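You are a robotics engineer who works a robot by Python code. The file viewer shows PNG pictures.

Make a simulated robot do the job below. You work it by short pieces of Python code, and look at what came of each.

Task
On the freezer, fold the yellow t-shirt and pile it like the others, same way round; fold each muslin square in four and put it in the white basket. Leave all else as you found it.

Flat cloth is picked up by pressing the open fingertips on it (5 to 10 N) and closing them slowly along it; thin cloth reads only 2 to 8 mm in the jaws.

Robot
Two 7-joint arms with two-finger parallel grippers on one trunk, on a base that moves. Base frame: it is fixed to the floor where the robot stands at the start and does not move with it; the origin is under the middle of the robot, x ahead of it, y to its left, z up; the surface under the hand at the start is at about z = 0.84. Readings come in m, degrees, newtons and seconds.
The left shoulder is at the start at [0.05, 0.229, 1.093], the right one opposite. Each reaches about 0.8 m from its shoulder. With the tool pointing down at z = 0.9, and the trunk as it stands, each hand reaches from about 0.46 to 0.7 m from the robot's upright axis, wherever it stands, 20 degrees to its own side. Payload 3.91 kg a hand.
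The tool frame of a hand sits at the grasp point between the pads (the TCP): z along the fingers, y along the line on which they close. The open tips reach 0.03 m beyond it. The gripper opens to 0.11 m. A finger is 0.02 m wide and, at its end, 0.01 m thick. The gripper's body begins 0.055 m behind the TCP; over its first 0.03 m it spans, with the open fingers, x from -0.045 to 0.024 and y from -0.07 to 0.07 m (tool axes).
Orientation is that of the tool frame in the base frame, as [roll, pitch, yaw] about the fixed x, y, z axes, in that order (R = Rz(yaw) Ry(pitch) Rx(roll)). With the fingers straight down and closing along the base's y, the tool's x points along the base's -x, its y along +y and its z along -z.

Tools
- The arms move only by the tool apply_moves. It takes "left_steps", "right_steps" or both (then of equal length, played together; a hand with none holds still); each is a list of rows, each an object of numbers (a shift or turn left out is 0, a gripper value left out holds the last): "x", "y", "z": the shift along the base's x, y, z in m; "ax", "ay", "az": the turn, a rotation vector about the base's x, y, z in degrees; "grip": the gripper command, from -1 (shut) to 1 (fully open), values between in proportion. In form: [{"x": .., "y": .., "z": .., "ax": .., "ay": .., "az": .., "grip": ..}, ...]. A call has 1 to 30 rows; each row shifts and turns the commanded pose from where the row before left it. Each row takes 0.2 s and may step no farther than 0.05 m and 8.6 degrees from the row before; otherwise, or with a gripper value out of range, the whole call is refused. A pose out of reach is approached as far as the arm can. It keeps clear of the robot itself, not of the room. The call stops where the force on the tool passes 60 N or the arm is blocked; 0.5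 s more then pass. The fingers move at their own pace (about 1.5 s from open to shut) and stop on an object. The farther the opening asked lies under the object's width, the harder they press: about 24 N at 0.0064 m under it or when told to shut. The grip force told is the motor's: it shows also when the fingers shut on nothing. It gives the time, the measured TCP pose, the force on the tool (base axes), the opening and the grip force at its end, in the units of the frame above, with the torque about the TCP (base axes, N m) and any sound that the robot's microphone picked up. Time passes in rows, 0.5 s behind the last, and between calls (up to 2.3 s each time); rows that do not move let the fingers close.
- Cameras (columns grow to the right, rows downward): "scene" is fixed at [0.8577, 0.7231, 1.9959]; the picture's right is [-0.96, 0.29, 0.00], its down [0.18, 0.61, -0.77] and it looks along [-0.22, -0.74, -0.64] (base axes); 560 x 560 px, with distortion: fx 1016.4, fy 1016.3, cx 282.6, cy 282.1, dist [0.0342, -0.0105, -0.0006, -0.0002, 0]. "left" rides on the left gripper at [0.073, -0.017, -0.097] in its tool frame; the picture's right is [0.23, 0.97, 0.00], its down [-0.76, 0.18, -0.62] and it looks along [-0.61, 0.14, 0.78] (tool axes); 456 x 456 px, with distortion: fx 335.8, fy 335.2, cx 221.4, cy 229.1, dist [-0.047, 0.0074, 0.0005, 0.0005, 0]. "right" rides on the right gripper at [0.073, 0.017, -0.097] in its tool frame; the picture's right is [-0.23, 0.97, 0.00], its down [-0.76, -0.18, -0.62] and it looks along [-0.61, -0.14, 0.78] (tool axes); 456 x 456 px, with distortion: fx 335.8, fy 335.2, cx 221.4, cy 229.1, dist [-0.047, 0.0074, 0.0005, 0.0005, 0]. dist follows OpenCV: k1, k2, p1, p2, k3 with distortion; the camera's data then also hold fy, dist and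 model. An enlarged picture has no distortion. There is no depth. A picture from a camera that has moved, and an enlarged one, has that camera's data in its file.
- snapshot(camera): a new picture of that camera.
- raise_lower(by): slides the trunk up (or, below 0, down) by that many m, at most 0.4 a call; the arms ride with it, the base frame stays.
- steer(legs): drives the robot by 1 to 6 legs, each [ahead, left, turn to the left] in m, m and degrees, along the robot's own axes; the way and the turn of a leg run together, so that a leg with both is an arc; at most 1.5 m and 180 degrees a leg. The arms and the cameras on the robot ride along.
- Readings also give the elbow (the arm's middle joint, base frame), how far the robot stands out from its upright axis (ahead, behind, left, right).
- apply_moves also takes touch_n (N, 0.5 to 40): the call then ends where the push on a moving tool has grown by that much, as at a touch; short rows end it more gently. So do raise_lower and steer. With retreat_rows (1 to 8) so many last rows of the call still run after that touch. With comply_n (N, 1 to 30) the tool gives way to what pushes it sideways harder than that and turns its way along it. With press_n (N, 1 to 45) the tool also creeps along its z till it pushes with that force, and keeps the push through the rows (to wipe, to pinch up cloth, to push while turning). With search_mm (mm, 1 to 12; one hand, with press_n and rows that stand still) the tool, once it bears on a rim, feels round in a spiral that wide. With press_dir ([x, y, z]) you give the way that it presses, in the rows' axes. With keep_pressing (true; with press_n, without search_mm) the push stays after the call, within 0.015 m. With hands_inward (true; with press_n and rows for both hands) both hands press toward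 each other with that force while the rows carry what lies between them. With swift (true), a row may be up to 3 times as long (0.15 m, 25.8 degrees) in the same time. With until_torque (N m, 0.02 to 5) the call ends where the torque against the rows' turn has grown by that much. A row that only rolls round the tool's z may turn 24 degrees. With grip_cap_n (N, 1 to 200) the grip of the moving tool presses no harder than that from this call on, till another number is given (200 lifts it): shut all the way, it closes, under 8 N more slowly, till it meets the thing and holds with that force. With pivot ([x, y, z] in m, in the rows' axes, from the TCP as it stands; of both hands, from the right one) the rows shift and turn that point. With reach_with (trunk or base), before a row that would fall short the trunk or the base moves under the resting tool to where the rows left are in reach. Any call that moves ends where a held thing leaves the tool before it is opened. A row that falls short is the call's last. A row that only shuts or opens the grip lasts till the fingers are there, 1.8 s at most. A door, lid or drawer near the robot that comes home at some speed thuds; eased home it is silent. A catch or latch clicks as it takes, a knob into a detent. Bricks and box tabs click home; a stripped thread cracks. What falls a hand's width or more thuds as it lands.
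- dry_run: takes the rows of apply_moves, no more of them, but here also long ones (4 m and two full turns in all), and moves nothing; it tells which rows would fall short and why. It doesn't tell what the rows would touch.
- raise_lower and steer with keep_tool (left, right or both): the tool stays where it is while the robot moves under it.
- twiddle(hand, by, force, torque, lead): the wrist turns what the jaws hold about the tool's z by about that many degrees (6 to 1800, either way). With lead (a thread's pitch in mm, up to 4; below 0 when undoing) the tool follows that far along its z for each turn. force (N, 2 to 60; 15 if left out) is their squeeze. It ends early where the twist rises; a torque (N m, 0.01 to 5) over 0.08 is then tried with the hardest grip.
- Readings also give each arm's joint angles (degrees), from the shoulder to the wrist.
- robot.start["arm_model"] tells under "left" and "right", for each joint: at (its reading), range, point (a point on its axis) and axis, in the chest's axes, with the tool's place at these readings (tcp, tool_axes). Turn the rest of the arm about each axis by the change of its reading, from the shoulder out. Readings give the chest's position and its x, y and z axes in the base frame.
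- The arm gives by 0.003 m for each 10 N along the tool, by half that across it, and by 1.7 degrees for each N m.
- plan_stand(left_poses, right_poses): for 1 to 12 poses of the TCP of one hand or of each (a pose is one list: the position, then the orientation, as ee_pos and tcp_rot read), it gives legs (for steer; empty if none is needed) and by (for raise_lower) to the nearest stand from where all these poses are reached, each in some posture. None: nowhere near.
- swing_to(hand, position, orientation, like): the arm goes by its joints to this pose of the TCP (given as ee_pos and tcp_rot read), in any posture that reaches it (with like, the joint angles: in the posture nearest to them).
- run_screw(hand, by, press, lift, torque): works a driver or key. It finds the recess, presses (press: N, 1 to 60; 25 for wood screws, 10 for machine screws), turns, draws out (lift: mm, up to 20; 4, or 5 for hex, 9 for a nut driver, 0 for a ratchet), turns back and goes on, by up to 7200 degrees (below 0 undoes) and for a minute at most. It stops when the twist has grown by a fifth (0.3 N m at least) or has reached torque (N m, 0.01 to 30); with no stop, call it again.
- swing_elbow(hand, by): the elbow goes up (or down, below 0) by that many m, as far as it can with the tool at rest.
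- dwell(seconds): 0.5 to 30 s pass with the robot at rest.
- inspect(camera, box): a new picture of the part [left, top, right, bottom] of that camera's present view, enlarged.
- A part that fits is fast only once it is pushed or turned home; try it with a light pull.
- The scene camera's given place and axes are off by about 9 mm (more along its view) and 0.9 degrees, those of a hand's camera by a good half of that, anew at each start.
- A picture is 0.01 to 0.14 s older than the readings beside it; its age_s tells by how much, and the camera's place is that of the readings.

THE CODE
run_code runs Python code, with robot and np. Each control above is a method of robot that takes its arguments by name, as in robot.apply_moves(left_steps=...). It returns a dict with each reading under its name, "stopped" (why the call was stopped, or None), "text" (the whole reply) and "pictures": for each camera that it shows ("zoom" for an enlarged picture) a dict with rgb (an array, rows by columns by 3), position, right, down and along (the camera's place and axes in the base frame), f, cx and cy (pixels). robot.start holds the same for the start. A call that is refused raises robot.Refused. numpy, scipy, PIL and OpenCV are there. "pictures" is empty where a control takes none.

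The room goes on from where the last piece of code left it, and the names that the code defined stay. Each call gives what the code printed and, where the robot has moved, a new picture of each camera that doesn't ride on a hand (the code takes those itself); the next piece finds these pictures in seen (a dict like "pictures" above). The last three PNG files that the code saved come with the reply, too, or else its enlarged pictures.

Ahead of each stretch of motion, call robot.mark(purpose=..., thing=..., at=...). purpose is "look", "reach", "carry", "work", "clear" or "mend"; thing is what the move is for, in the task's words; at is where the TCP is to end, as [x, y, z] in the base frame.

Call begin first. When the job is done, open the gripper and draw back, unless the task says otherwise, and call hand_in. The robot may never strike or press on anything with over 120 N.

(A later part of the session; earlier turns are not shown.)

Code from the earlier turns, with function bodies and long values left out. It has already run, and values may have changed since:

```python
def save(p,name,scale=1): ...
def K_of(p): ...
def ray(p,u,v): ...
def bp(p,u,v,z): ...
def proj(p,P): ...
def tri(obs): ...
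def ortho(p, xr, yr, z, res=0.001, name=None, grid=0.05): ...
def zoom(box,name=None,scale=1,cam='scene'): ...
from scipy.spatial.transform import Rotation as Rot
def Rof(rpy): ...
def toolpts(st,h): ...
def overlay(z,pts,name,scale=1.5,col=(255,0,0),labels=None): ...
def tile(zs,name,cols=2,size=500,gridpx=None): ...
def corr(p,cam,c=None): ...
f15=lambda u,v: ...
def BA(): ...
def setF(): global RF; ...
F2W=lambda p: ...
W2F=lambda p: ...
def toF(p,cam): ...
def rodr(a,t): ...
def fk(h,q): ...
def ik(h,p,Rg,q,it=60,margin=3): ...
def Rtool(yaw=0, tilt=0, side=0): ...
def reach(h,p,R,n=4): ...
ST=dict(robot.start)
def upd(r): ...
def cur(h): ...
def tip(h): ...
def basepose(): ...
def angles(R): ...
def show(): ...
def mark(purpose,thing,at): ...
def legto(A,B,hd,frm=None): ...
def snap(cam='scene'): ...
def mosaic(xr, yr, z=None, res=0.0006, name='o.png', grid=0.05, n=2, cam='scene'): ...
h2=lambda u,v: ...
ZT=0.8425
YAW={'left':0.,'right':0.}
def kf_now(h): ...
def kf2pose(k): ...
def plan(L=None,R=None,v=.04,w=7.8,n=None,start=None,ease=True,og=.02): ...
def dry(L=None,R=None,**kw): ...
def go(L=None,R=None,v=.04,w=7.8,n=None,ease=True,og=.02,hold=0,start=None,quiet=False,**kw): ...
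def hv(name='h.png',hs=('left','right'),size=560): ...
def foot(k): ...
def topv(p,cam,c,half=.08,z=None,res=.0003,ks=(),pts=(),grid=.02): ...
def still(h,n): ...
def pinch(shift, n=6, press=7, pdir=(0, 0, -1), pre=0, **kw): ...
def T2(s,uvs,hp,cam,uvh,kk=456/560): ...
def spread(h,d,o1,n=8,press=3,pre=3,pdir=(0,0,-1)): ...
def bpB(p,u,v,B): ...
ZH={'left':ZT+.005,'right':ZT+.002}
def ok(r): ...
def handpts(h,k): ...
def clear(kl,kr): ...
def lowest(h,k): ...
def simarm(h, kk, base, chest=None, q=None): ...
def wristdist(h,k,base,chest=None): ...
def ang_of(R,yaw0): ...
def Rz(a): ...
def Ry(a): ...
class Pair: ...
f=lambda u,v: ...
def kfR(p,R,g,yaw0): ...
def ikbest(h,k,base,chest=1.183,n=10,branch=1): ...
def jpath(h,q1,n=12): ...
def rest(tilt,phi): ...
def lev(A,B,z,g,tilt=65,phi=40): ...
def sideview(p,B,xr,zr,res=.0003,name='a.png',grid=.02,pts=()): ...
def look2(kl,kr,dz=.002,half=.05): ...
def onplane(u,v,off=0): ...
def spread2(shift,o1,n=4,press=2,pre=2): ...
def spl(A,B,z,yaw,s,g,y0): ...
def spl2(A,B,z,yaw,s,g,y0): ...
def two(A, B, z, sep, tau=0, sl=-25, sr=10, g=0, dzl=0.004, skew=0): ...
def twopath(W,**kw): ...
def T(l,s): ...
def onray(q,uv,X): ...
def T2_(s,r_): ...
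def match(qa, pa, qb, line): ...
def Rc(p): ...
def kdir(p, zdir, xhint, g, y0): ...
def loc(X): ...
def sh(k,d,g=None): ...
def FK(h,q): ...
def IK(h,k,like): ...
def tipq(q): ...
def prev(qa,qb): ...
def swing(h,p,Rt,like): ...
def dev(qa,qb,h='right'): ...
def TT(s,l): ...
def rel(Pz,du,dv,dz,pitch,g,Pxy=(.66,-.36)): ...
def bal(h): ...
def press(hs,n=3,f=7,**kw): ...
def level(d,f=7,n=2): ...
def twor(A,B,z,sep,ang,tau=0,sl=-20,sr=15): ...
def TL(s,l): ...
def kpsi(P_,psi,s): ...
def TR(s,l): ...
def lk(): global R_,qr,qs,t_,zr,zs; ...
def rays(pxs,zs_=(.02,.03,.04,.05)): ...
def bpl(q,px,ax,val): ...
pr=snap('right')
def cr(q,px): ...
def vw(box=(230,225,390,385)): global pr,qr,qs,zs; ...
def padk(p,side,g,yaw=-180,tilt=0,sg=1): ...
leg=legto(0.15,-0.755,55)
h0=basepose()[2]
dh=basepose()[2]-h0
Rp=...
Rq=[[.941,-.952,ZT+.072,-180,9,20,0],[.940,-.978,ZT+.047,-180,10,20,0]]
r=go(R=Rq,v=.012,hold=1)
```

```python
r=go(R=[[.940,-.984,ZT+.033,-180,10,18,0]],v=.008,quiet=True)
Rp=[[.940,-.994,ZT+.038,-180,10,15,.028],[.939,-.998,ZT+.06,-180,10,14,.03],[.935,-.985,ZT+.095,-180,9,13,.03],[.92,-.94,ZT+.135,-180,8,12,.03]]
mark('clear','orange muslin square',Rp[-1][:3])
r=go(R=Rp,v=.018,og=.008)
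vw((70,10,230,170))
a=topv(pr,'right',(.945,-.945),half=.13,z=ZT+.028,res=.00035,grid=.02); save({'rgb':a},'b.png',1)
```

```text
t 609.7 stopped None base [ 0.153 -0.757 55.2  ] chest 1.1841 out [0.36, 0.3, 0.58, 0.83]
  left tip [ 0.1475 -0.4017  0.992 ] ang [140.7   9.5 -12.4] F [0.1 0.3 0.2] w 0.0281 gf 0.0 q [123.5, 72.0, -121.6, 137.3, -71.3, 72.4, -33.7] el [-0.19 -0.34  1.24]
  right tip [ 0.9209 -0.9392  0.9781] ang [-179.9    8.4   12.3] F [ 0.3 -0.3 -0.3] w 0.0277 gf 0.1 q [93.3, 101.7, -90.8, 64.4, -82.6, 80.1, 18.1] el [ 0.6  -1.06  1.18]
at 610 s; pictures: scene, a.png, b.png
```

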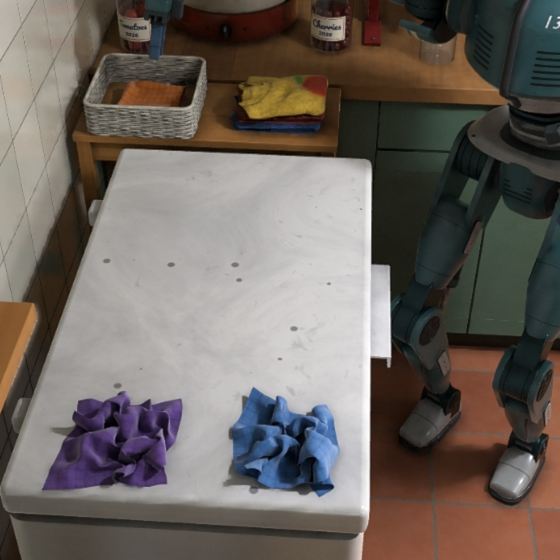

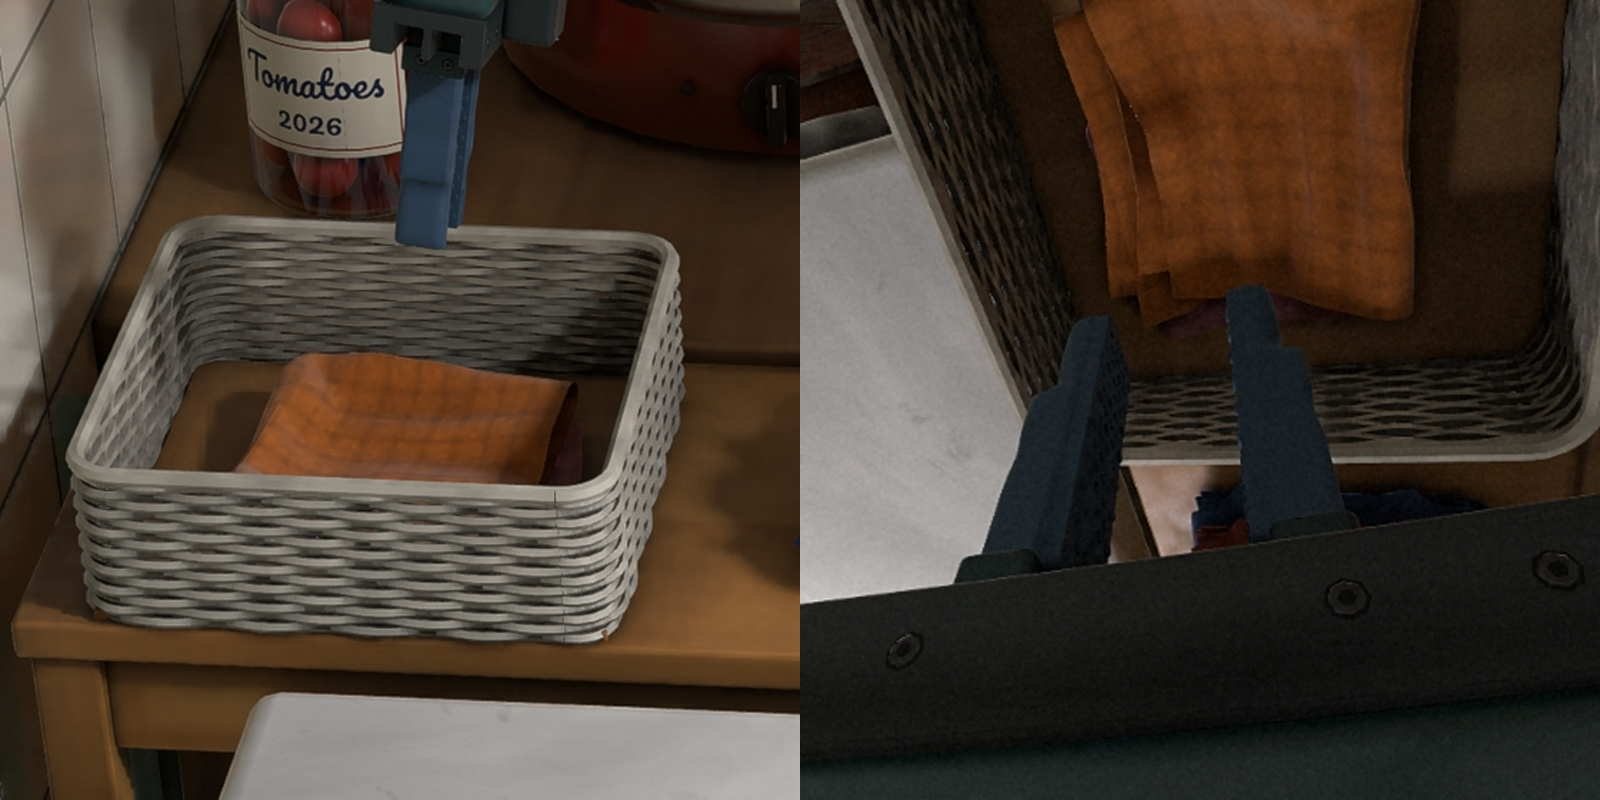

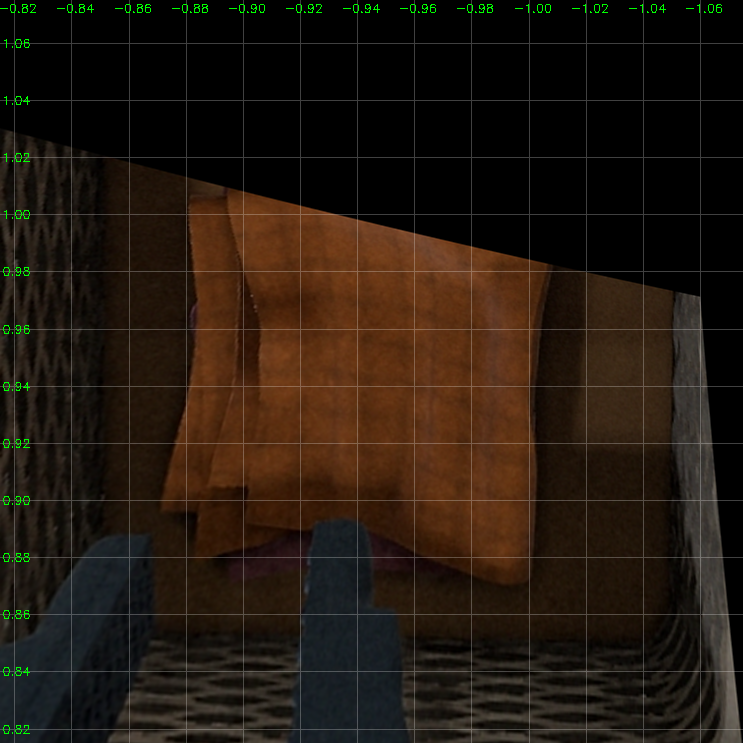

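```python
def locpose(b,x,y,z,yaw,tilt,side,g):
    Rb=Rz(b[2]); p=np.array([b[0],b[1],0])+Rb@np.array([x,y,0]); p[2]=ZT+z
    return kfR(p,Rb@Rtool(yaw,tilt,side),g,yaw+b[2])
b=basepose(); kret=locpose(b,.48,-.06,.13,-90,12,15,.034); print(kret.round(3))
Rp=[[.83,-.78,ZT+.16,-135,6,12,.032],[.66,-.55,ZT+.15,-80,2,15,.034],kret]
r=dry(R=Rp,v=.045)
if 'every row' in r['text']:
    mark('clear','orange muslin square',kret[:3])
    r=go(R=Rp,v=.045)
    leg=legto(0.16,-0.125,0); print(leg); h0=basepose()[2]
    mark('reach','purple muslin square',[.64,-.185,ZT+.13])
    r=upd(robot.steer(legs=[leg])); dh=basepose()[2]-h0
    for h in YAW: YAW[h]+=dh
    show(); print(r['stopped'],YAW)
    q,im=mosaic((.70,.98),(-.14,.15),z=ZT+.003,res=.00035,name='o.png',grid=.02)
```

```text
[ 4.7600e-01 -3.9700e-01  9.7200e-01 -3.7217e+01 -5.1190e+00  1.8450e+01
  3.4000e-02]
N 20 every row is in reach
t 614.1 stopped None base [ 0.153 -0.757 55.2  ] chest 1.1844 out [0.52, 0.3, 0.58, 0.45]
  left tip [ 0.1475 -0.4018  0.992 ] ang [140.7   9.5 -12.4] F [-0.2  0.2  0. ] w 0.0281 gf 0.1 q [123.6, 71.9, -121.8, 137.4, -71.4, 72.3, -33.8] el [-0.19 -0.34  1.24]
  right tip [ 0.4759 -0.3967  0.9716] ang [-37.4  -4.9  18.3] F [ 0.1 -0.1 -0.4] w 0.0338 gf 0.1 q [91.1, 34.9, -92.2, 105.5, -96.5, 70.5, -16.4] el [ 0.65 -0.72  1.19]
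[0.3111707011863893, 0.5790944272068892, -55.2]
t 619.8 stopped None base [ 0.162 -0.121 -0.3  ] chest 1.1843 out [0.52, 0.3, 0.58, 0.45]
  left tip [0.4541 0.0833 0.992 ] ang [ 86.8  -4.7 -14.9] F [0.6 0.1 0.1] w 0.0281 gf 0.1 q [123.6, 72.0, -121.8, 137.3, -71.4, 72.3, -33.8] el [0.32 0.39 1.24]
  right tip [ 0.6444 -0.1846  0.9722] ang [-90.6  12.3  14.8] F [ 0.1 -0.1 -0.4] w 0.0338 gf 0.0 q [91.1, 34.9, -92.2, 105.6, -96.5, 70.5, -16.3] el [ 0.48 -0.51  1.19]
None {'left': np.float64(87.0), 'right': np.float64(-92.7174653972583)}
at 620 s; pictures: scene, o.png
```

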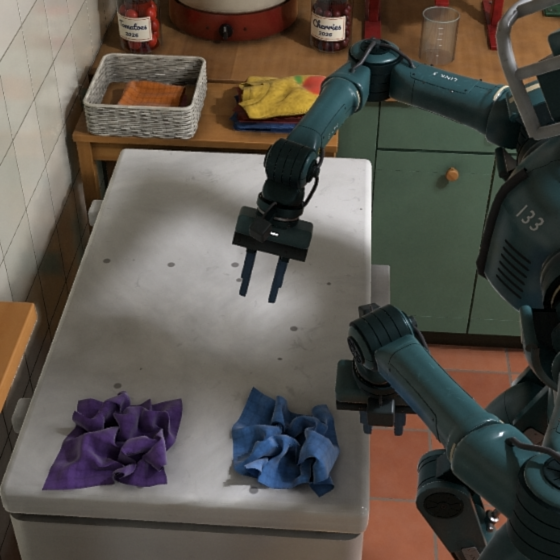

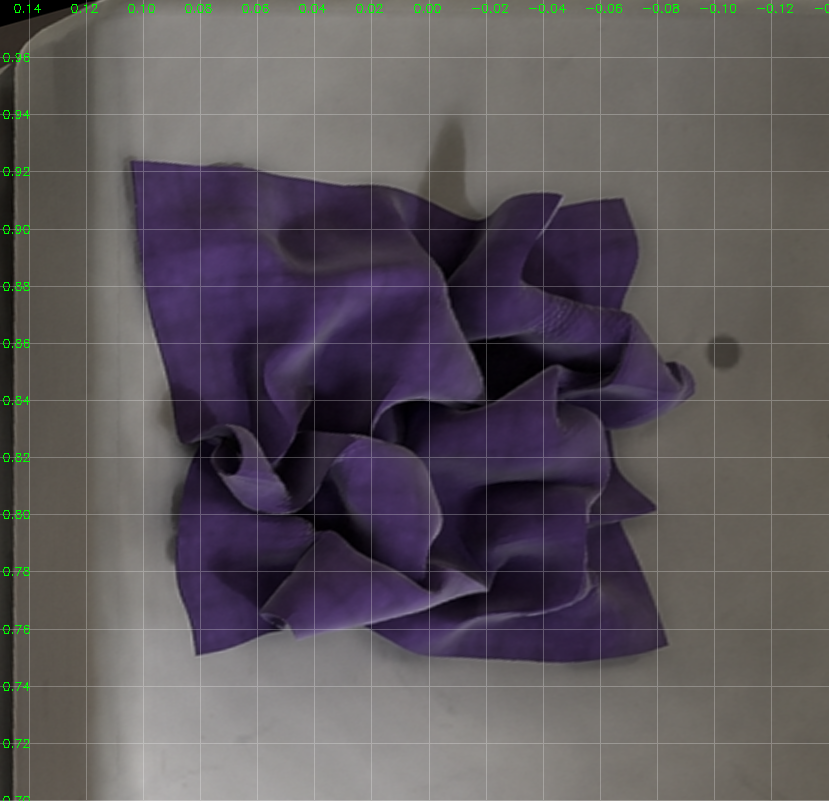

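```python
kL=spl(.775,.066,.855,0,-25,.032,90); kR=spl(.773,-.068,.851,0,22,.032,-90)
print(kL.round(3),kR.round(3),clear(kL,kR))
r=dry([sh(kL,[0,0,.05]),kL],[sh(kR,[0,0,.05]),kR])
def pose6(k):
    p,R=kf2pose(np.array(k,float)); Rw=Rz(21)@R if np.allclose(F2W([1,0,0]),Rz(21)@[1,0,0]) else Rz(-21)@R
    return [float(x) for x in F2W(p)]+[float(x) for x in Rot.from_matrix(Rw).as_euler('xyz',degrees=True)]
print(pose6(kf_now('right')), ST.get('right_ee_pos'), ST.get('right_tcp_rot'))
print(robot.plan_stand(left_poses=[pose6(kL)],right_poses=[pose6(kR)])['text'])
```

```text
[ 7.75e-01  6.60e-02  8.55e-01  9.00e+01  0.00e+00 -2.50e+01  3.20e-02] [ 7.73e-01 -6.80e-02  8.51e-01 -9.00e+01  0.00e+00  2.20e+01  3.20e-02] 0.04559008858322138
N 14 every row is in reach
[0.5268000000000002, -0.40800000000000003, 1.0005, 167.9, -14.900000000000002, 68.39999999999999] [0.5268, -0.408, 1.0005] [167.9, -14.9, 68.4]
legs: None
by: None
at 620 s; pictures: scene
```

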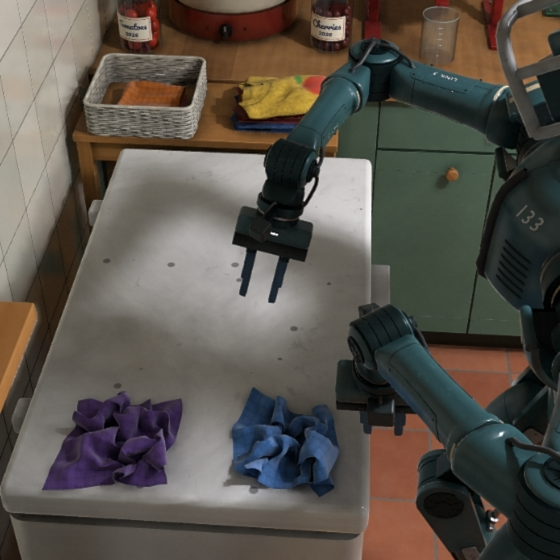

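```python
hL=sh(kL,[-.025,.006,.05]); hR=sh(kR,[-.025,-.006,.05])
Lp=[[.62,.08,ZT+.12,89,0,-21,.031],hL]; Rp=[[.705,-.12,ZT+.10,-90,6,19,.033],hR]
mark('reach','purple muslin square',kR[:3])
r=go(Lp,Rp,v=.04,hold=2,grip_cap_n=200)
M0={h:(np.array(ST[h+'_moment']),np.array(ST[h+'_wrist_force'])) for h in('left','right')}
pl,pr=look2(kL,kR)
```

```text
t 622.0 stopped None base [ 0.162 -0.121 -0.3  ] chest 1.1841 out [0.64, 0.3, 0.46, 0.3]
  left tip [0.7501 0.0716 0.9051] ang [ 90.    0.  -24.9] F [ 0.2  0.4 -0.1] w 0.031 gf 0.0 q [92.5, 35.3, -111.9, 62.1, -53.1, 64.3, -74.4] el [0.48 0.27 1.19]
  right tip [ 0.748  -0.0741  0.9006] ang [-90.    0.   21.9] F [ 0.1 -0.4 -0.7] w 0.0338 gf 0.0 q [80.3, 2.8, -87.0, 47.0, -82.2, 70.5, -49.6] el [ 0.52 -0.35  1.13]
at 622 s; pictures: scene, h.png, a.png
```

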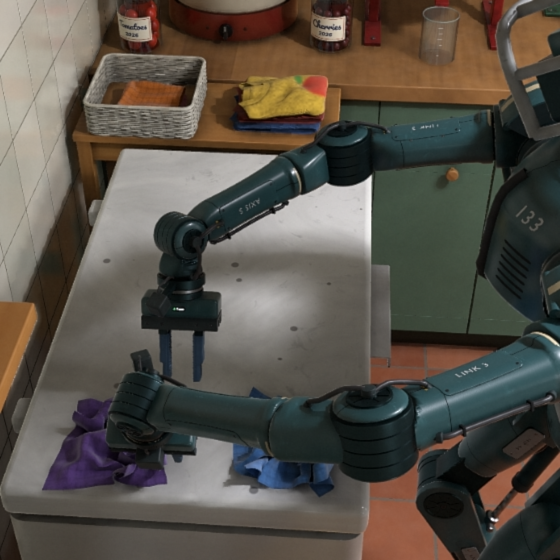

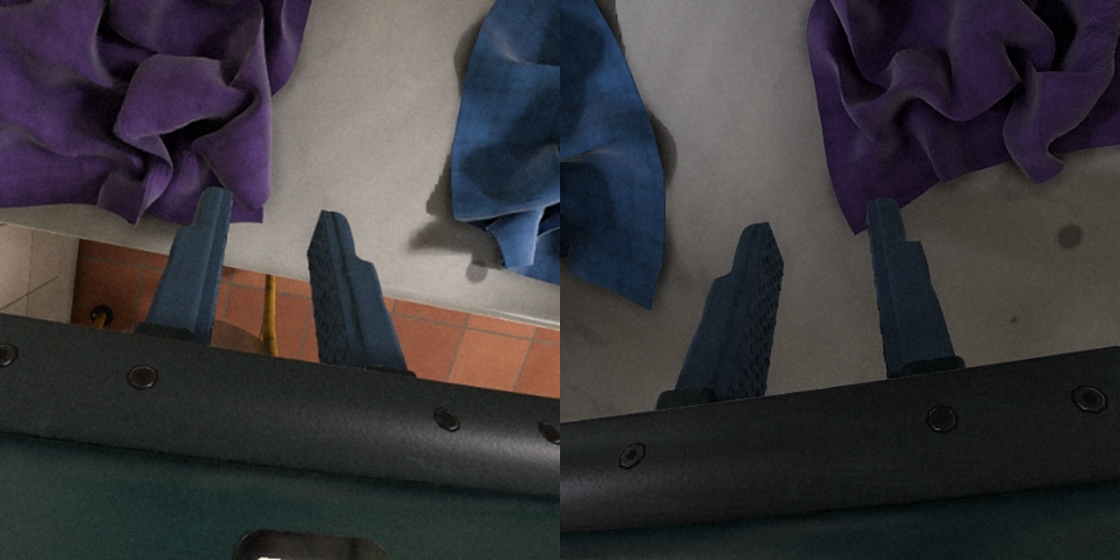

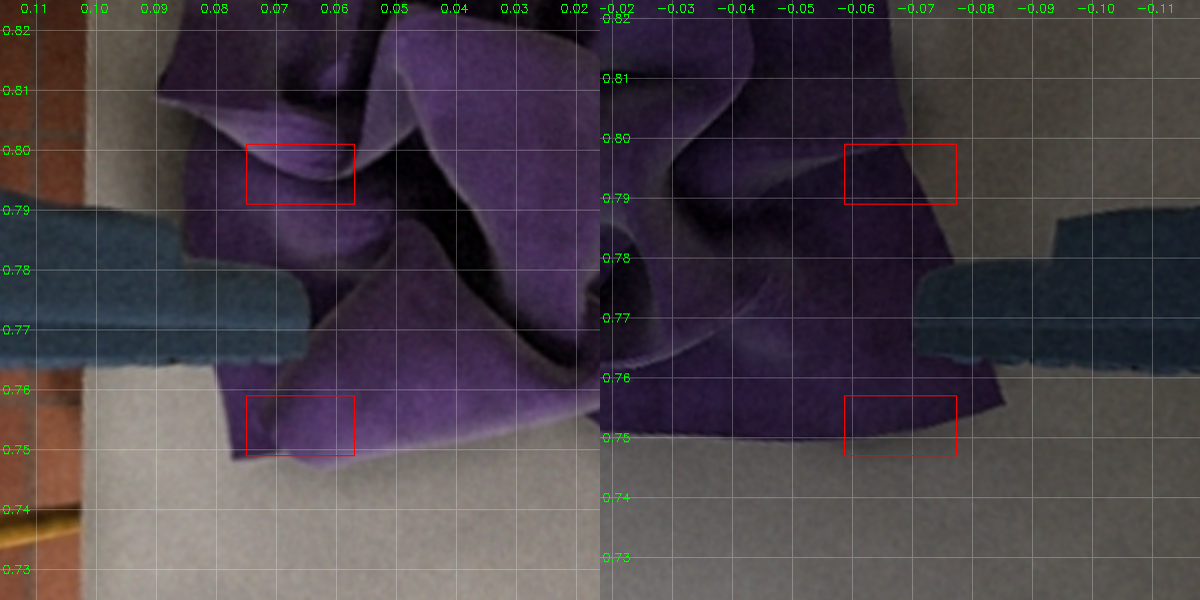

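```python
zl=zoom([100,70,240,210],cam='left'); ql=toF(zl,'left')
qs_old=q
# crop of the earlier scene picture round the near-left corner
c=proj(qs_old,[[.78,.06,ZT+.01]])[0]; print(c,qs_old['rgb'].shape)
x0,y0=int(c[0]-100),int(c[1]-100); crop=qs_old['rgb'][y0:y0+200,x0:x0+200]
qs=dict(qs_old); qs['rgb']=crop; s_=560/200
qs['f']=qs_old['f']*s_; qs['cx']=(qs_old['cx']-x0+.5)*s_-.5; qs['cy']=(qs_old['cy']-y0+.5)*s_-.5
print(qs.keys(),ql['position'])
def brt(im,g=1.7): return np.clip(255*(im/255.)**(1/g),0,255).astype(np.uint8)
tile([brt(crop),brt(zl['rgb'])],'a.png',size=800)
```

```text
[370.77839471 336.53234482] (560, 560, 3)
dict_keys(['position', 'right', 'down', 'along', 'f', 'cx', 'cy', 'age_s', 'rgb']) [0.76848278 0.05883173 1.0551518 ]
at 622 s; pictures: a.png
```

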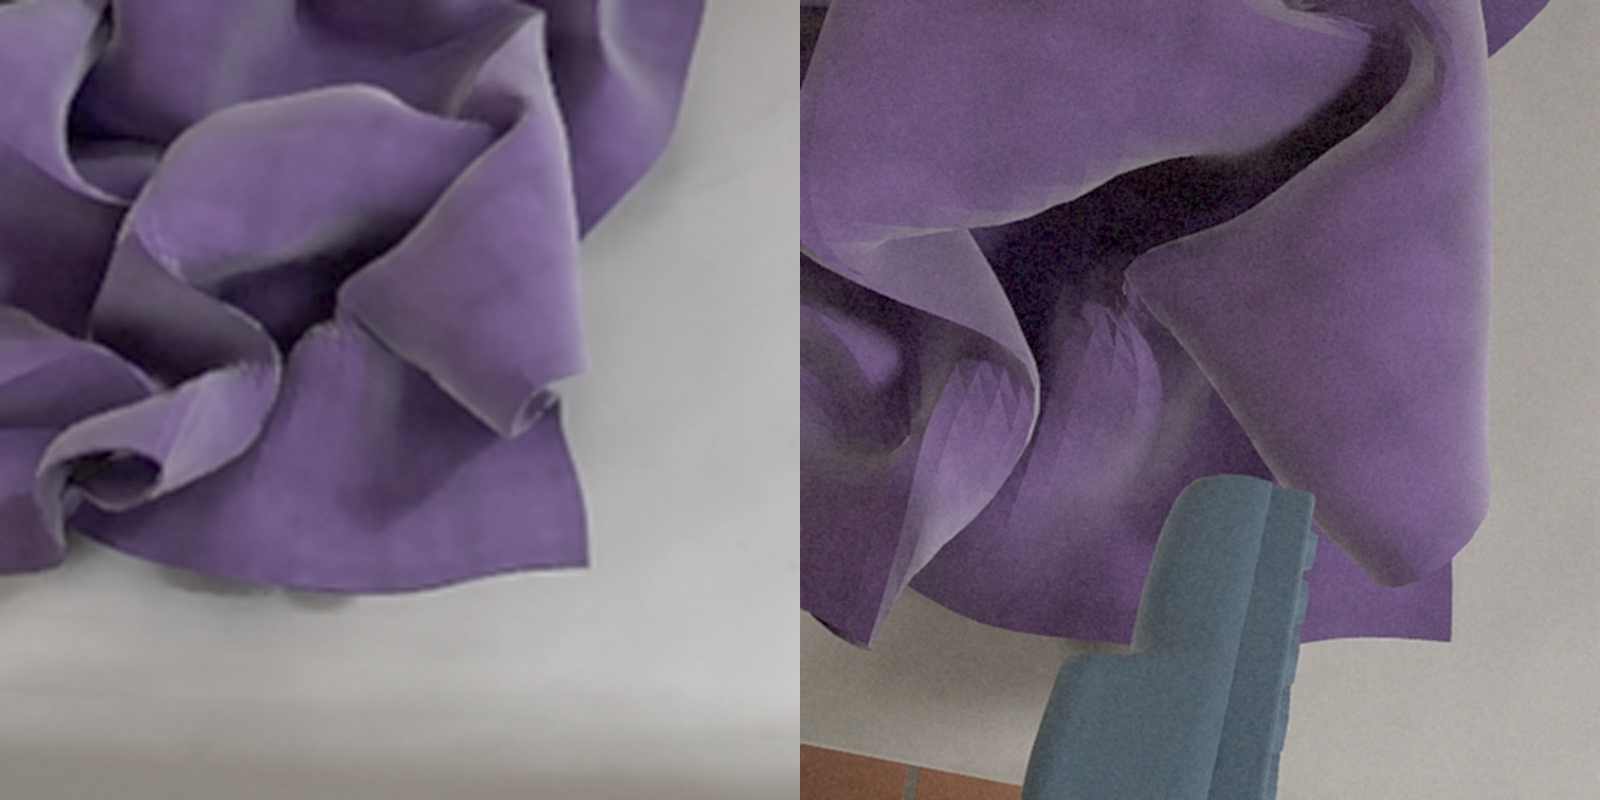

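```python
for nm,s,l in (('corner',(589,567),(1451,640)),('loop nose',(512,435),(1395,586)),('loop near',(585,372),(1488,510)),('apex',(338,298),(1125,275)),('2nd loop tip',(105,508),(872,645)),('2nd loop side',(280,370),(1040,400))):
    X,e=TL(s,l); print(nm,np.round(X-[0,0,ZT],4),round(e,4))
```

```text
corner [7.471e-01 7.800e-02 4.000e-04] 0.0021
loop nose [0.7558 0.0719 0.0216] 0.003
loop near [0.7485 0.0626 0.0246] 0.0021
apex [0.787  0.048  0.0183] 0.0019
2nd loop tip [0.8061 0.0884 0.0171] 0.0054
2nd loop side [0.7933 0.0613 0.0175] 0.0018
at 622 s; pictures: none, as the robot has not moved
```

```python
kL=spl(.7585,.0665,.855,0,-25,.035,90); kR=spl(.7705,-.0615,.851,15,20,.032,-90)
print(kR.round(3),clear(kL,kR))
zr=zoom([180,40,340,200],cam='right')
a=topv(pl,'left',kL,z=ZH['left']+.002,half=.05,res=.05/300,ks=[kL],grid=.01); b=topv(pr,'right',kR,z=ZH['right']+.002,half=.05,res=.05/300,ks=[kR],grid=.01)
c=proj(qs_old,[[.78,-.06,ZT+.01]])[0]; x0,y0=int(c[0]-90),int(c[1]-90); crop=qs_old['rgb'][y0:y0+180,x0:x0+180]
tile([brt(a),brt(b),brt(crop),brt(zr['rgb'])],'a.png',size=640)
r=dry([sh(kL,[0,.012,.03]),kL],[sh(kR,[0,-.008,.03]),kR])
```

```text
[ 7.7000e-01 -6.2000e-02  8.5100e-01 -7.5867e+01 -5.0790e+00  1.9370e+01
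  3.2000e-02] 0.0302526098029489
N 4 right hand would fall short: row 2, 3, 4 (row 2: the arm is stretched; short by 0.004 m and 2.0 degrees; no clear posture reaches the last pose from here; it does with the base 0.1 m ahead and 0.0 to the left; it does with the tool turned by [-3.0, -28.0, -10.0] degrees about the base axes; with reach_with the robot looks for a place from which the rows are in reach)
at 622 s; pictures: scene, a.png
```

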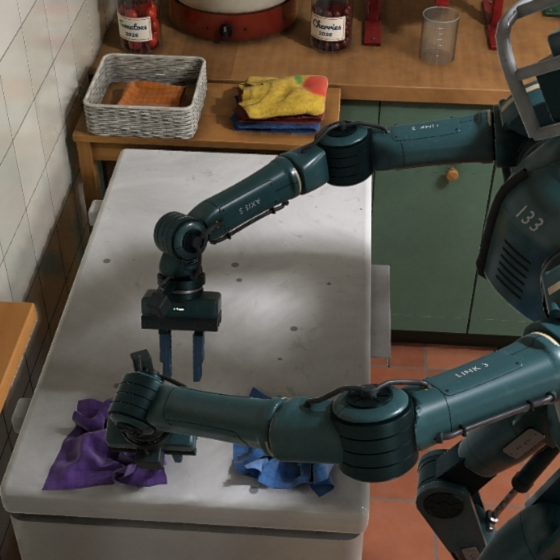

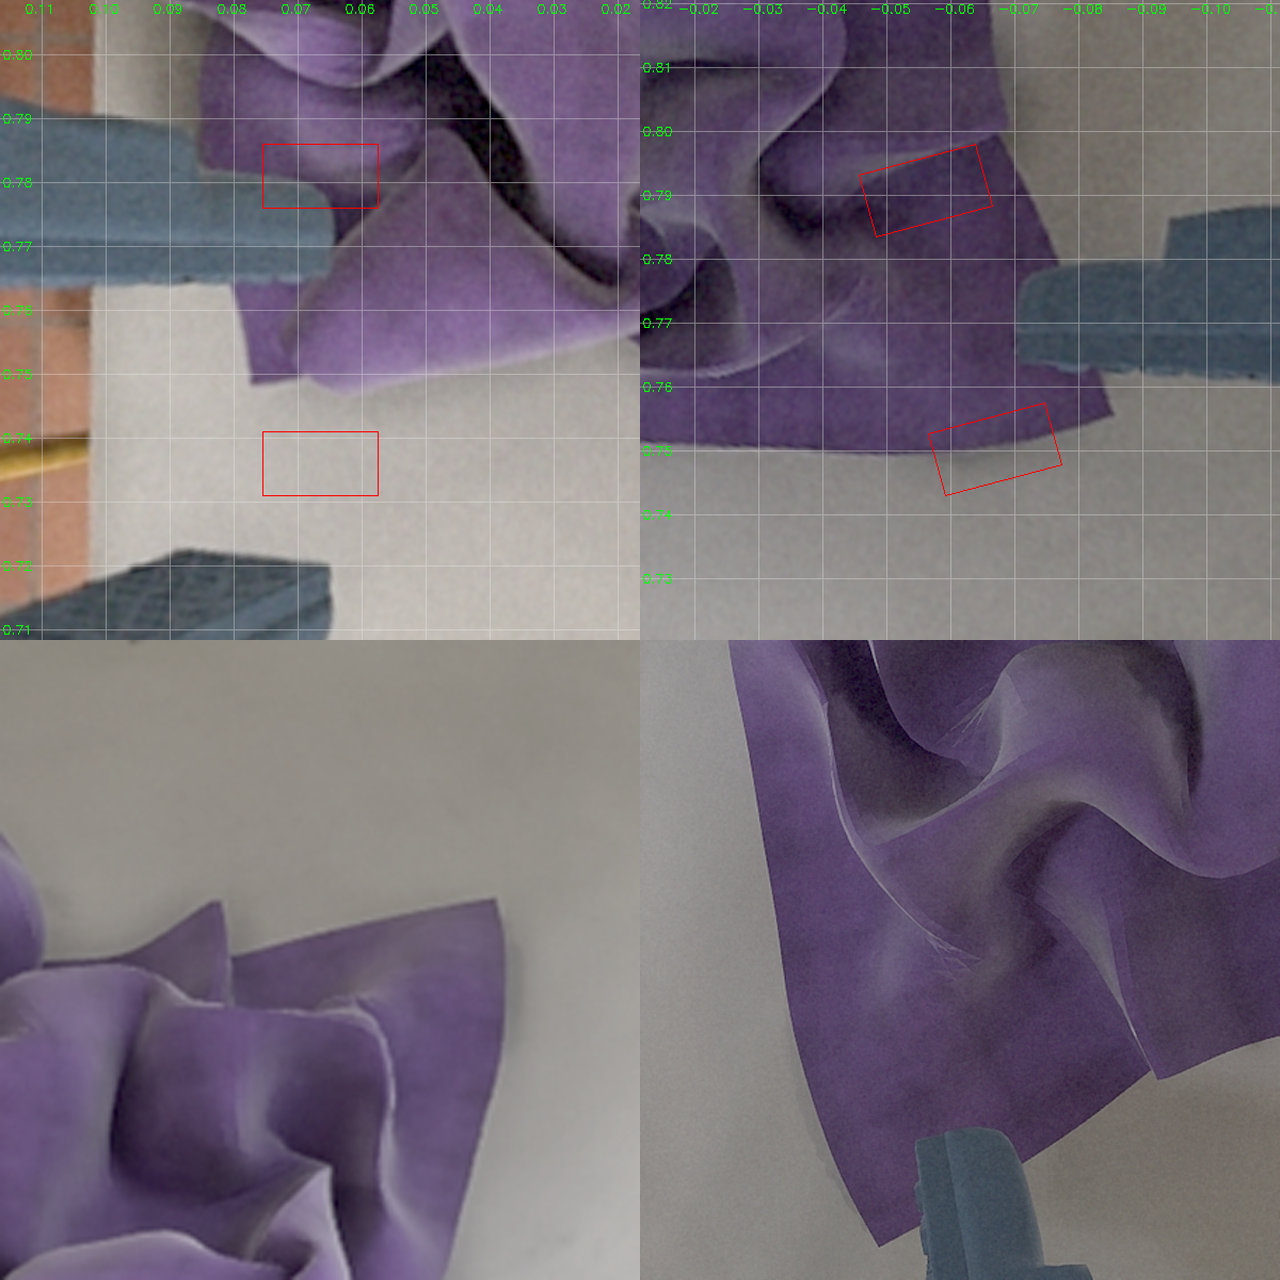

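```python
def splc(A,B,z,yaw,s,g,y0):
    # (A,B): middle between the two fingers' lowest (outer) edges
    k=spl(A,B,z,yaw,s,g,y0); R=kf2pose(k)[1]; d=R[:,0]*.0095; k[:2]+=d[:2]; return k
for yaw,s in ((8,25),(8,28),(5,25),(3,25)):
    kR=splc(.770,-.0685,.8515,yaw,s,.03,-90); print(yaw,s,kR.round(3),clear(kL,kR))
    r=dry([sh(kL,[0,.012,.03]),kL],[sh(kR,[0,-.008,.03]),sh(kR,[0,0,-.002])])
```

```text
8 25 [ 7.6900e-01 -6.0000e-02  8.5200e-01 -8.2741e+01 -3.3720e+00  2.4786e+01
  3.0000e-02] 0.044275767848986285
N 2 right hand would fall short: row 2 (row 2: the arm is stretched; short by 0.02 m and 0.0 degrees; the last pose is in reach with the trunk moved by -0.05 m; with reach_with the robot looks for a place from which the rows are in reach)
8 28 [ 7.6900e-01 -6.0000e-02  8.5200e-01 -8.2926e+01 -3.7460e+00  2.7768e+01
  3.0000e-02] 0.05295914783651009
N 4 right hand would fall short: row 4 (row 4: joint 4 at its end (1 is at the shoulder); short by 0.016 m and 0.0 degrees; the last pose is in reach with the trunk moved by -0.05 m; with reach_with the robot looks for a place from which the rows are in reach)
5 25 [ 7.6900e-01 -6.0000e-02  8.5200e-01 -8.5466e+01 -2.1110e+00  2.4916e+01
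  3.0000e-02] 0.045242771951539744
N 2 right hand would fall short: row 2 (row 2: the arm is stretched; short by 0.004 m and 0.0 degrees; the last pose is in reach with the trunk moved by -0.05 m; with reach_with the robot looks for a place from which the rows are in reach)
3 25 [ 7.7000e-01 -6.0000e-02  8.5200e-01 -8.7281e+01 -1.2670e+00  2.4970e+01
  3.0000e-02] 0.04593470817193004
N 2 every row is in reach
at 622 s; pictures: scene
```

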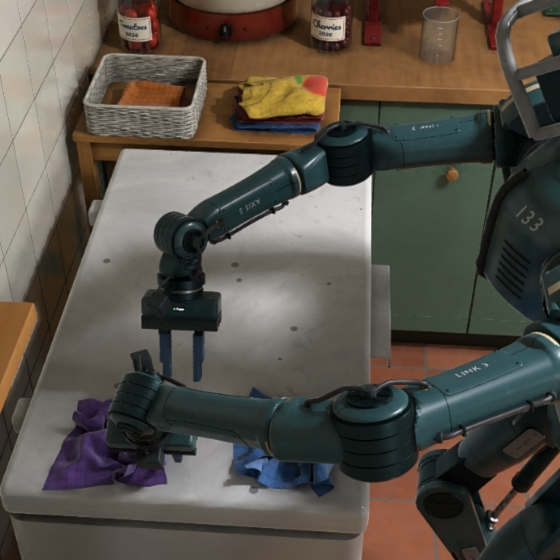

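```python
kR=splc(.770,-.0685,.8515,8,24,.03,-90)
mark('reach','purple muslin square',kR[:3])
r=upd(robot.raise_lower(by=-.07,keep_tool='both')); show()
Lp=[sh(kL,[-.001,.009,.028]),sh(kL,[0,.002,.004])]; Rp=[sh(kR,[-.004,-.005,.026]),sh(kR,[0,0,.004])]
r=dry(Lp+[kL],Rp+[sh(kR,[.012,0,-.003])])
if 'every row' in r['text']:
    r=go(Lp,Rp,v=.014,hold=2)
    M0={h:(np.array(ST[h+'_moment']),np.array(ST[h+'_wrist_force'])) for h in('left','right')}
    def hz(name='a.png',size=700,g=1.5):
        global zl,zr
        zl=zoom([110,80,330,300],cam='left'); zr=zoom([110,80,330,300],cam='right'); tile([brt(zl['rgb'],g),brt(zr['rgb'],g)],name,size=size)
    hz()
```

```text
t 623.7 stopped None base [ 0.162 -0.121 -0.3  ] chest 1.1152 out [0.64, 0.3, 0.47, 0.3]
  left tip [0.7501 0.072  0.9057] ang [ 90.    0.1 -24.8] F [0.3 0.3 0.3] w 0.031 gf 0.1 q [100.2, 36.6, -111.7, 64.5, -52.0, 70.1, -70.9] el [0.47 0.27 1.15]
  right tip [ 0.7481 -0.0739  0.9015] ang [-90.1   0.   21.9] F [ 0.2 -0.3  0.1] w 0.0338 gf 0.0 q [86.9, 4.1, -85.3, 50.2, -79.7, 75.9, -46.1] el [ 0.52 -0.36  1.1 ]
N 4 right hand would fall short: row 4 (row 4: joint 4 at its end (1 is at the shoulder); short by 0.008 m and 0.0 degrees; no clear posture reaches the last pose from here; it does with the base 0.1 m ahead and 0.0 to the left; it does with the tool turned by [16.0, -24.0, -9.0] degrees about the base axes; with reach_with the robot looks for a place from which the rows are in reach)
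at 624 s; pictures: scene
```

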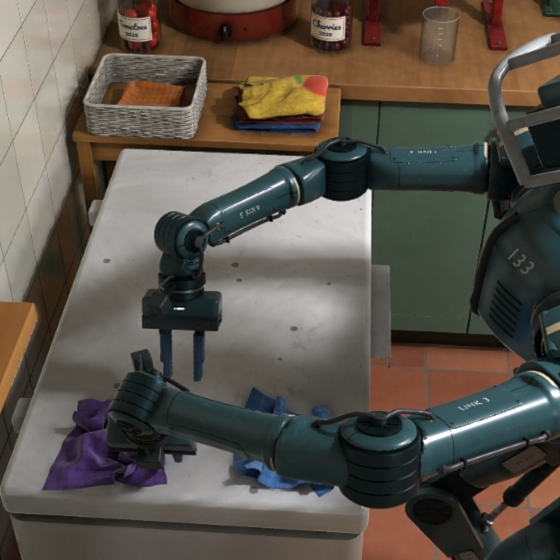

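```python
kR=splc(.770,-.0685,.8515,6,24,.03,-90)
Rp=[sh(kR,[-.004,-.005,.026]),sh(kR,[0,0,.004])]
r=dry(Lp+[kL],Rp+[sh(kR,[.003,0,-.004])])
def hz(name='a.png',size=700,g=1.5):
    global zl,zr
    zl=zoom([110,80,330,300],cam='left'); zr=zoom([110,80,330,300],cam='right'); tile([brt(zl['rgb'],g),brt(zr['rgb'],g)],name,size=size)
if 'every row' in r['text']:
    r=go(Lp,Rp,v=.014,hold=2)
    M0={h:(np.array(ST[h+'_moment']),np.array(ST[h+'_wrist_force'])) for h in('left','right')}
    hz()
```

```text
N 2 every row is in reach
t 625.3 stopped None base [ 0.162 -0.121 -0.3  ] chest 1.1152 out [0.67, 0.3, 0.46, 0.3]
  left tip [0.7587 0.0684 0.8583] ang [ 89.9   0.1 -25.4] F [0.5 0.1 0. ] w 0.034 gf 0.0 q [94.1, 34.2, -111.0, 60.0, -52.2, 66.9, -74.4] el [0.48 0.26 1.13]
  right tip [ 0.7688 -0.0602  0.8552] ang [-84.7  -2.5  23.7] F [-0.1 -0.5 -0.2] w 0.0308 gf 0.1 q [82.6, -7.5, -83.8, 25.7, -77.8, 76.3, -66.4] el [ 0.52 -0.29  1.08]
at 625 s; pictures: scene, a.png
```

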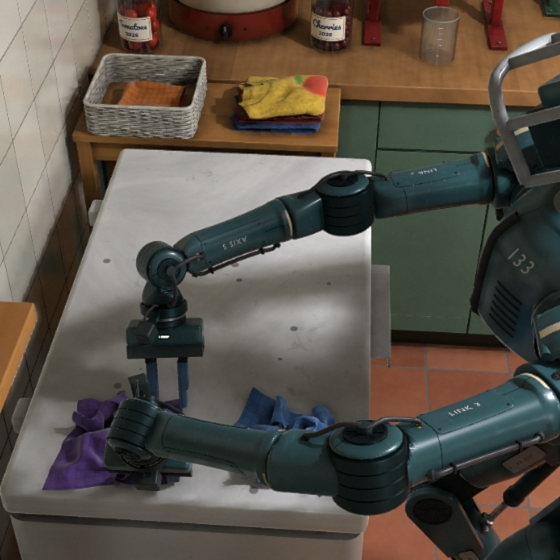

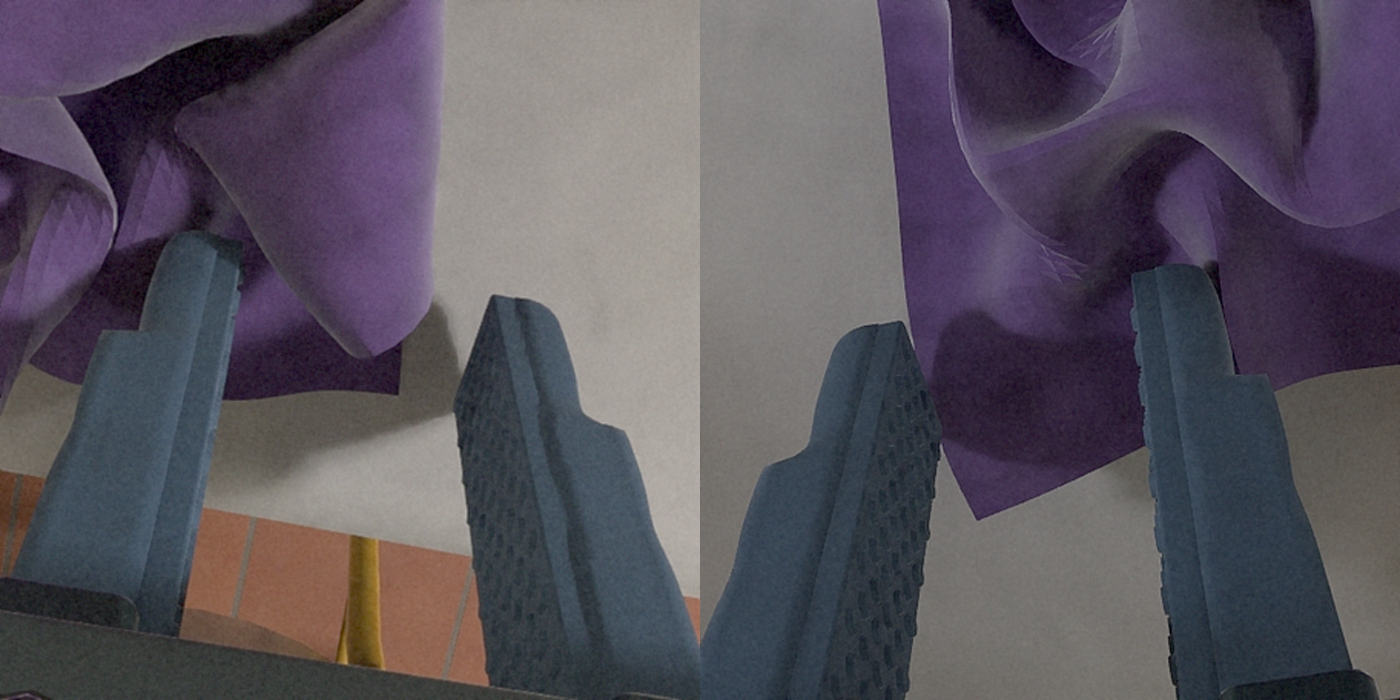

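```python
r=go([sh(kL,[0,0,.0005])],[sh(kR,[.0035,0,0])],v=.004,quiet=True)
r=press(['left','right'],n=5,f=7); show(); bal('left'); bal('right'); hz()
```

```text
t 627.4 stopped None base [ 0.162 -0.121 -0.3  ] chest 1.1153 out [0.67, 0.3, 0.46, 0.3]
  left tip [0.7589 0.0669 0.8541] ang [ 89.8   0.5 -25. ] F [-1.   1.2  8.2] w 0.0338 gf 0.1 q [93.6, 33.9, -111.1, 59.9, -52.8, 66.0, -74.2] el [0.48 0.26 1.12]
  right tip [ 0.7727 -0.0595  0.8494] ang [-84.   -2.   24.3] F [ 0.4 -1.3  7.1] w 0.031 gf 0.1 q [82.0, -9.5, -83.4, 21.1, -77.5, 75.8, -70.0] el [ 0.51 -0.28  1.08]
left Fz 8.2 centre of pressure along tool y -0.0194 finger at 0.0225 y [-1.   -0.   -0.01]
right Fz 7.3 centre of pressure along tool y -0.0003 finger at 0.02 y [0.99 0.11 0.01]
at 627 s; pictures: scene, a.png
```

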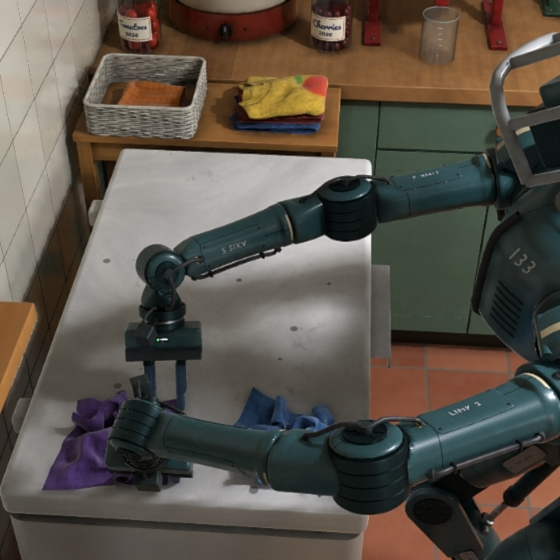

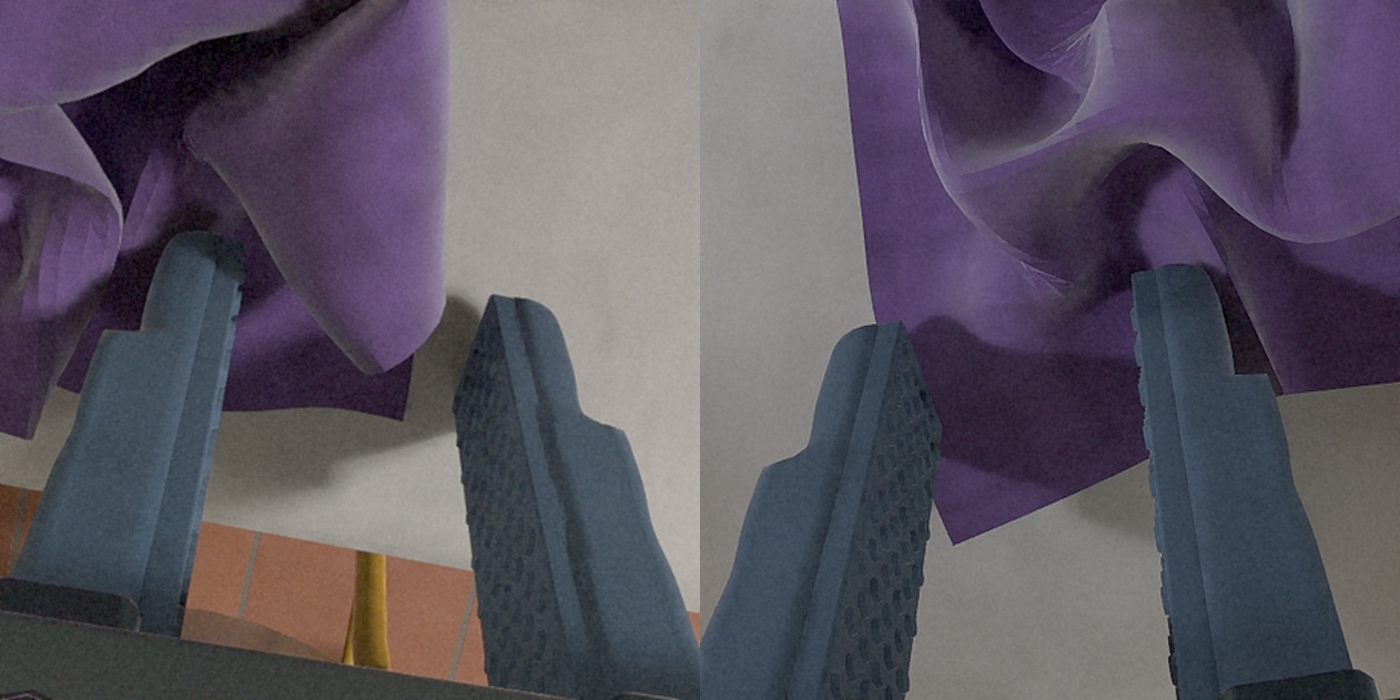

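```python
r=pinch({'right':(0,0)},n=7,press=7)
r=upd(robot.apply_moves(right_steps=[dict(grip=-1)],grip_cap_n=20)); show()
if ST['right_width' if 'right_width' in ST else [k for k in ST if k.startswith('right') and ('open' in k or 'width' in k)][0]]>.001:
    kn=kf_now('right'); Rp=[sh(kn,[-.001,-.006,.012],0),spl(.768,-.127,.868,0,20,0,-90)]
    mark('work','purple muslin square',Rp[-1][:3])
    r=go(R=Rp,v=.014,hold=1)
hz(); zoom([30,340,230,540],'b.png',1.3);
```

```text
t 635.0 stopped None base [ 0.162 -0.121 -0.3  ] chest 1.1152 out [0.67, 0.3, 0.46, 0.3]
  left tip [0.7589 0.0668 0.8542] ang [ 89.8   0.5 -25.1] F [0.  0.4 6.7] w 0.0338 gf 0.0 q [93.6, 33.9, -111.1, 60.0, -52.7, 66.1, -74.2] el [0.48 0.26 1.12]
  right tip [ 0.7727 -0.059   0.8494] ang [-84.2  -2.3  24.4] F [0.6 0.3 7.6] w 0.0023 gf 6.0 q [82.1, -10.0, -83.3, 20.0, -77.3, 76.1, -70.4] el [ 0.51 -0.28  1.08]
t 635.6 stopped None base [ 0.162 -0.121 -0.3  ] chest 1.1153 out [0.67, 0.3, 0.46, 0.3]
  left tip [0.7589 0.0667 0.8541] ang [ 89.8   0.5 -25.1] F [-0.1  0.8  7.5] w 0.0338 gf 0.1 q [93.6, 33.9, -111.0, 60.0, -52.7, 66.1, -74.2] el [0.48 0.26 1.12]
  right tip [ 0.7728 -0.059   0.8494] ang [-84.2  -2.4  24.6] F [0.8 0.6 7.6] w 0.002 gf 23.8 q [82.0, -10.1, -83.2, 19.7, -77.2, 76.1, -70.6] el [ 0.51 -0.28  1.08]
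t 637.9 stopped None base [ 0.162 -0.121 -0.3  ] chest 1.1153 out [0.66, 0.3, 0.46, 0.31]
  left tip [0.7589 0.0667 0.8542] ang [ 89.8   0.4 -25. ] F [0.3 0.8 6.6] w 0.034 gf 0.0 q [93.7, 34.0, -111.1, 60.2, -52.8, 66.0, -74.0] el [0.48 0.26 1.13]
  right tip [ 0.7681 -0.1272  0.8632] ang [-90.1  -0.1  19.8] F [ 0.2 -0.2 -0.2] w 0.002 gf 24.1 q [83.8, 7.0, -86.3, 45.8, -80.5, 75.9, -53.8] el [ 0.52 -0.37  1.08]
at 638 s; pictures: scene, a.png, b.png
```

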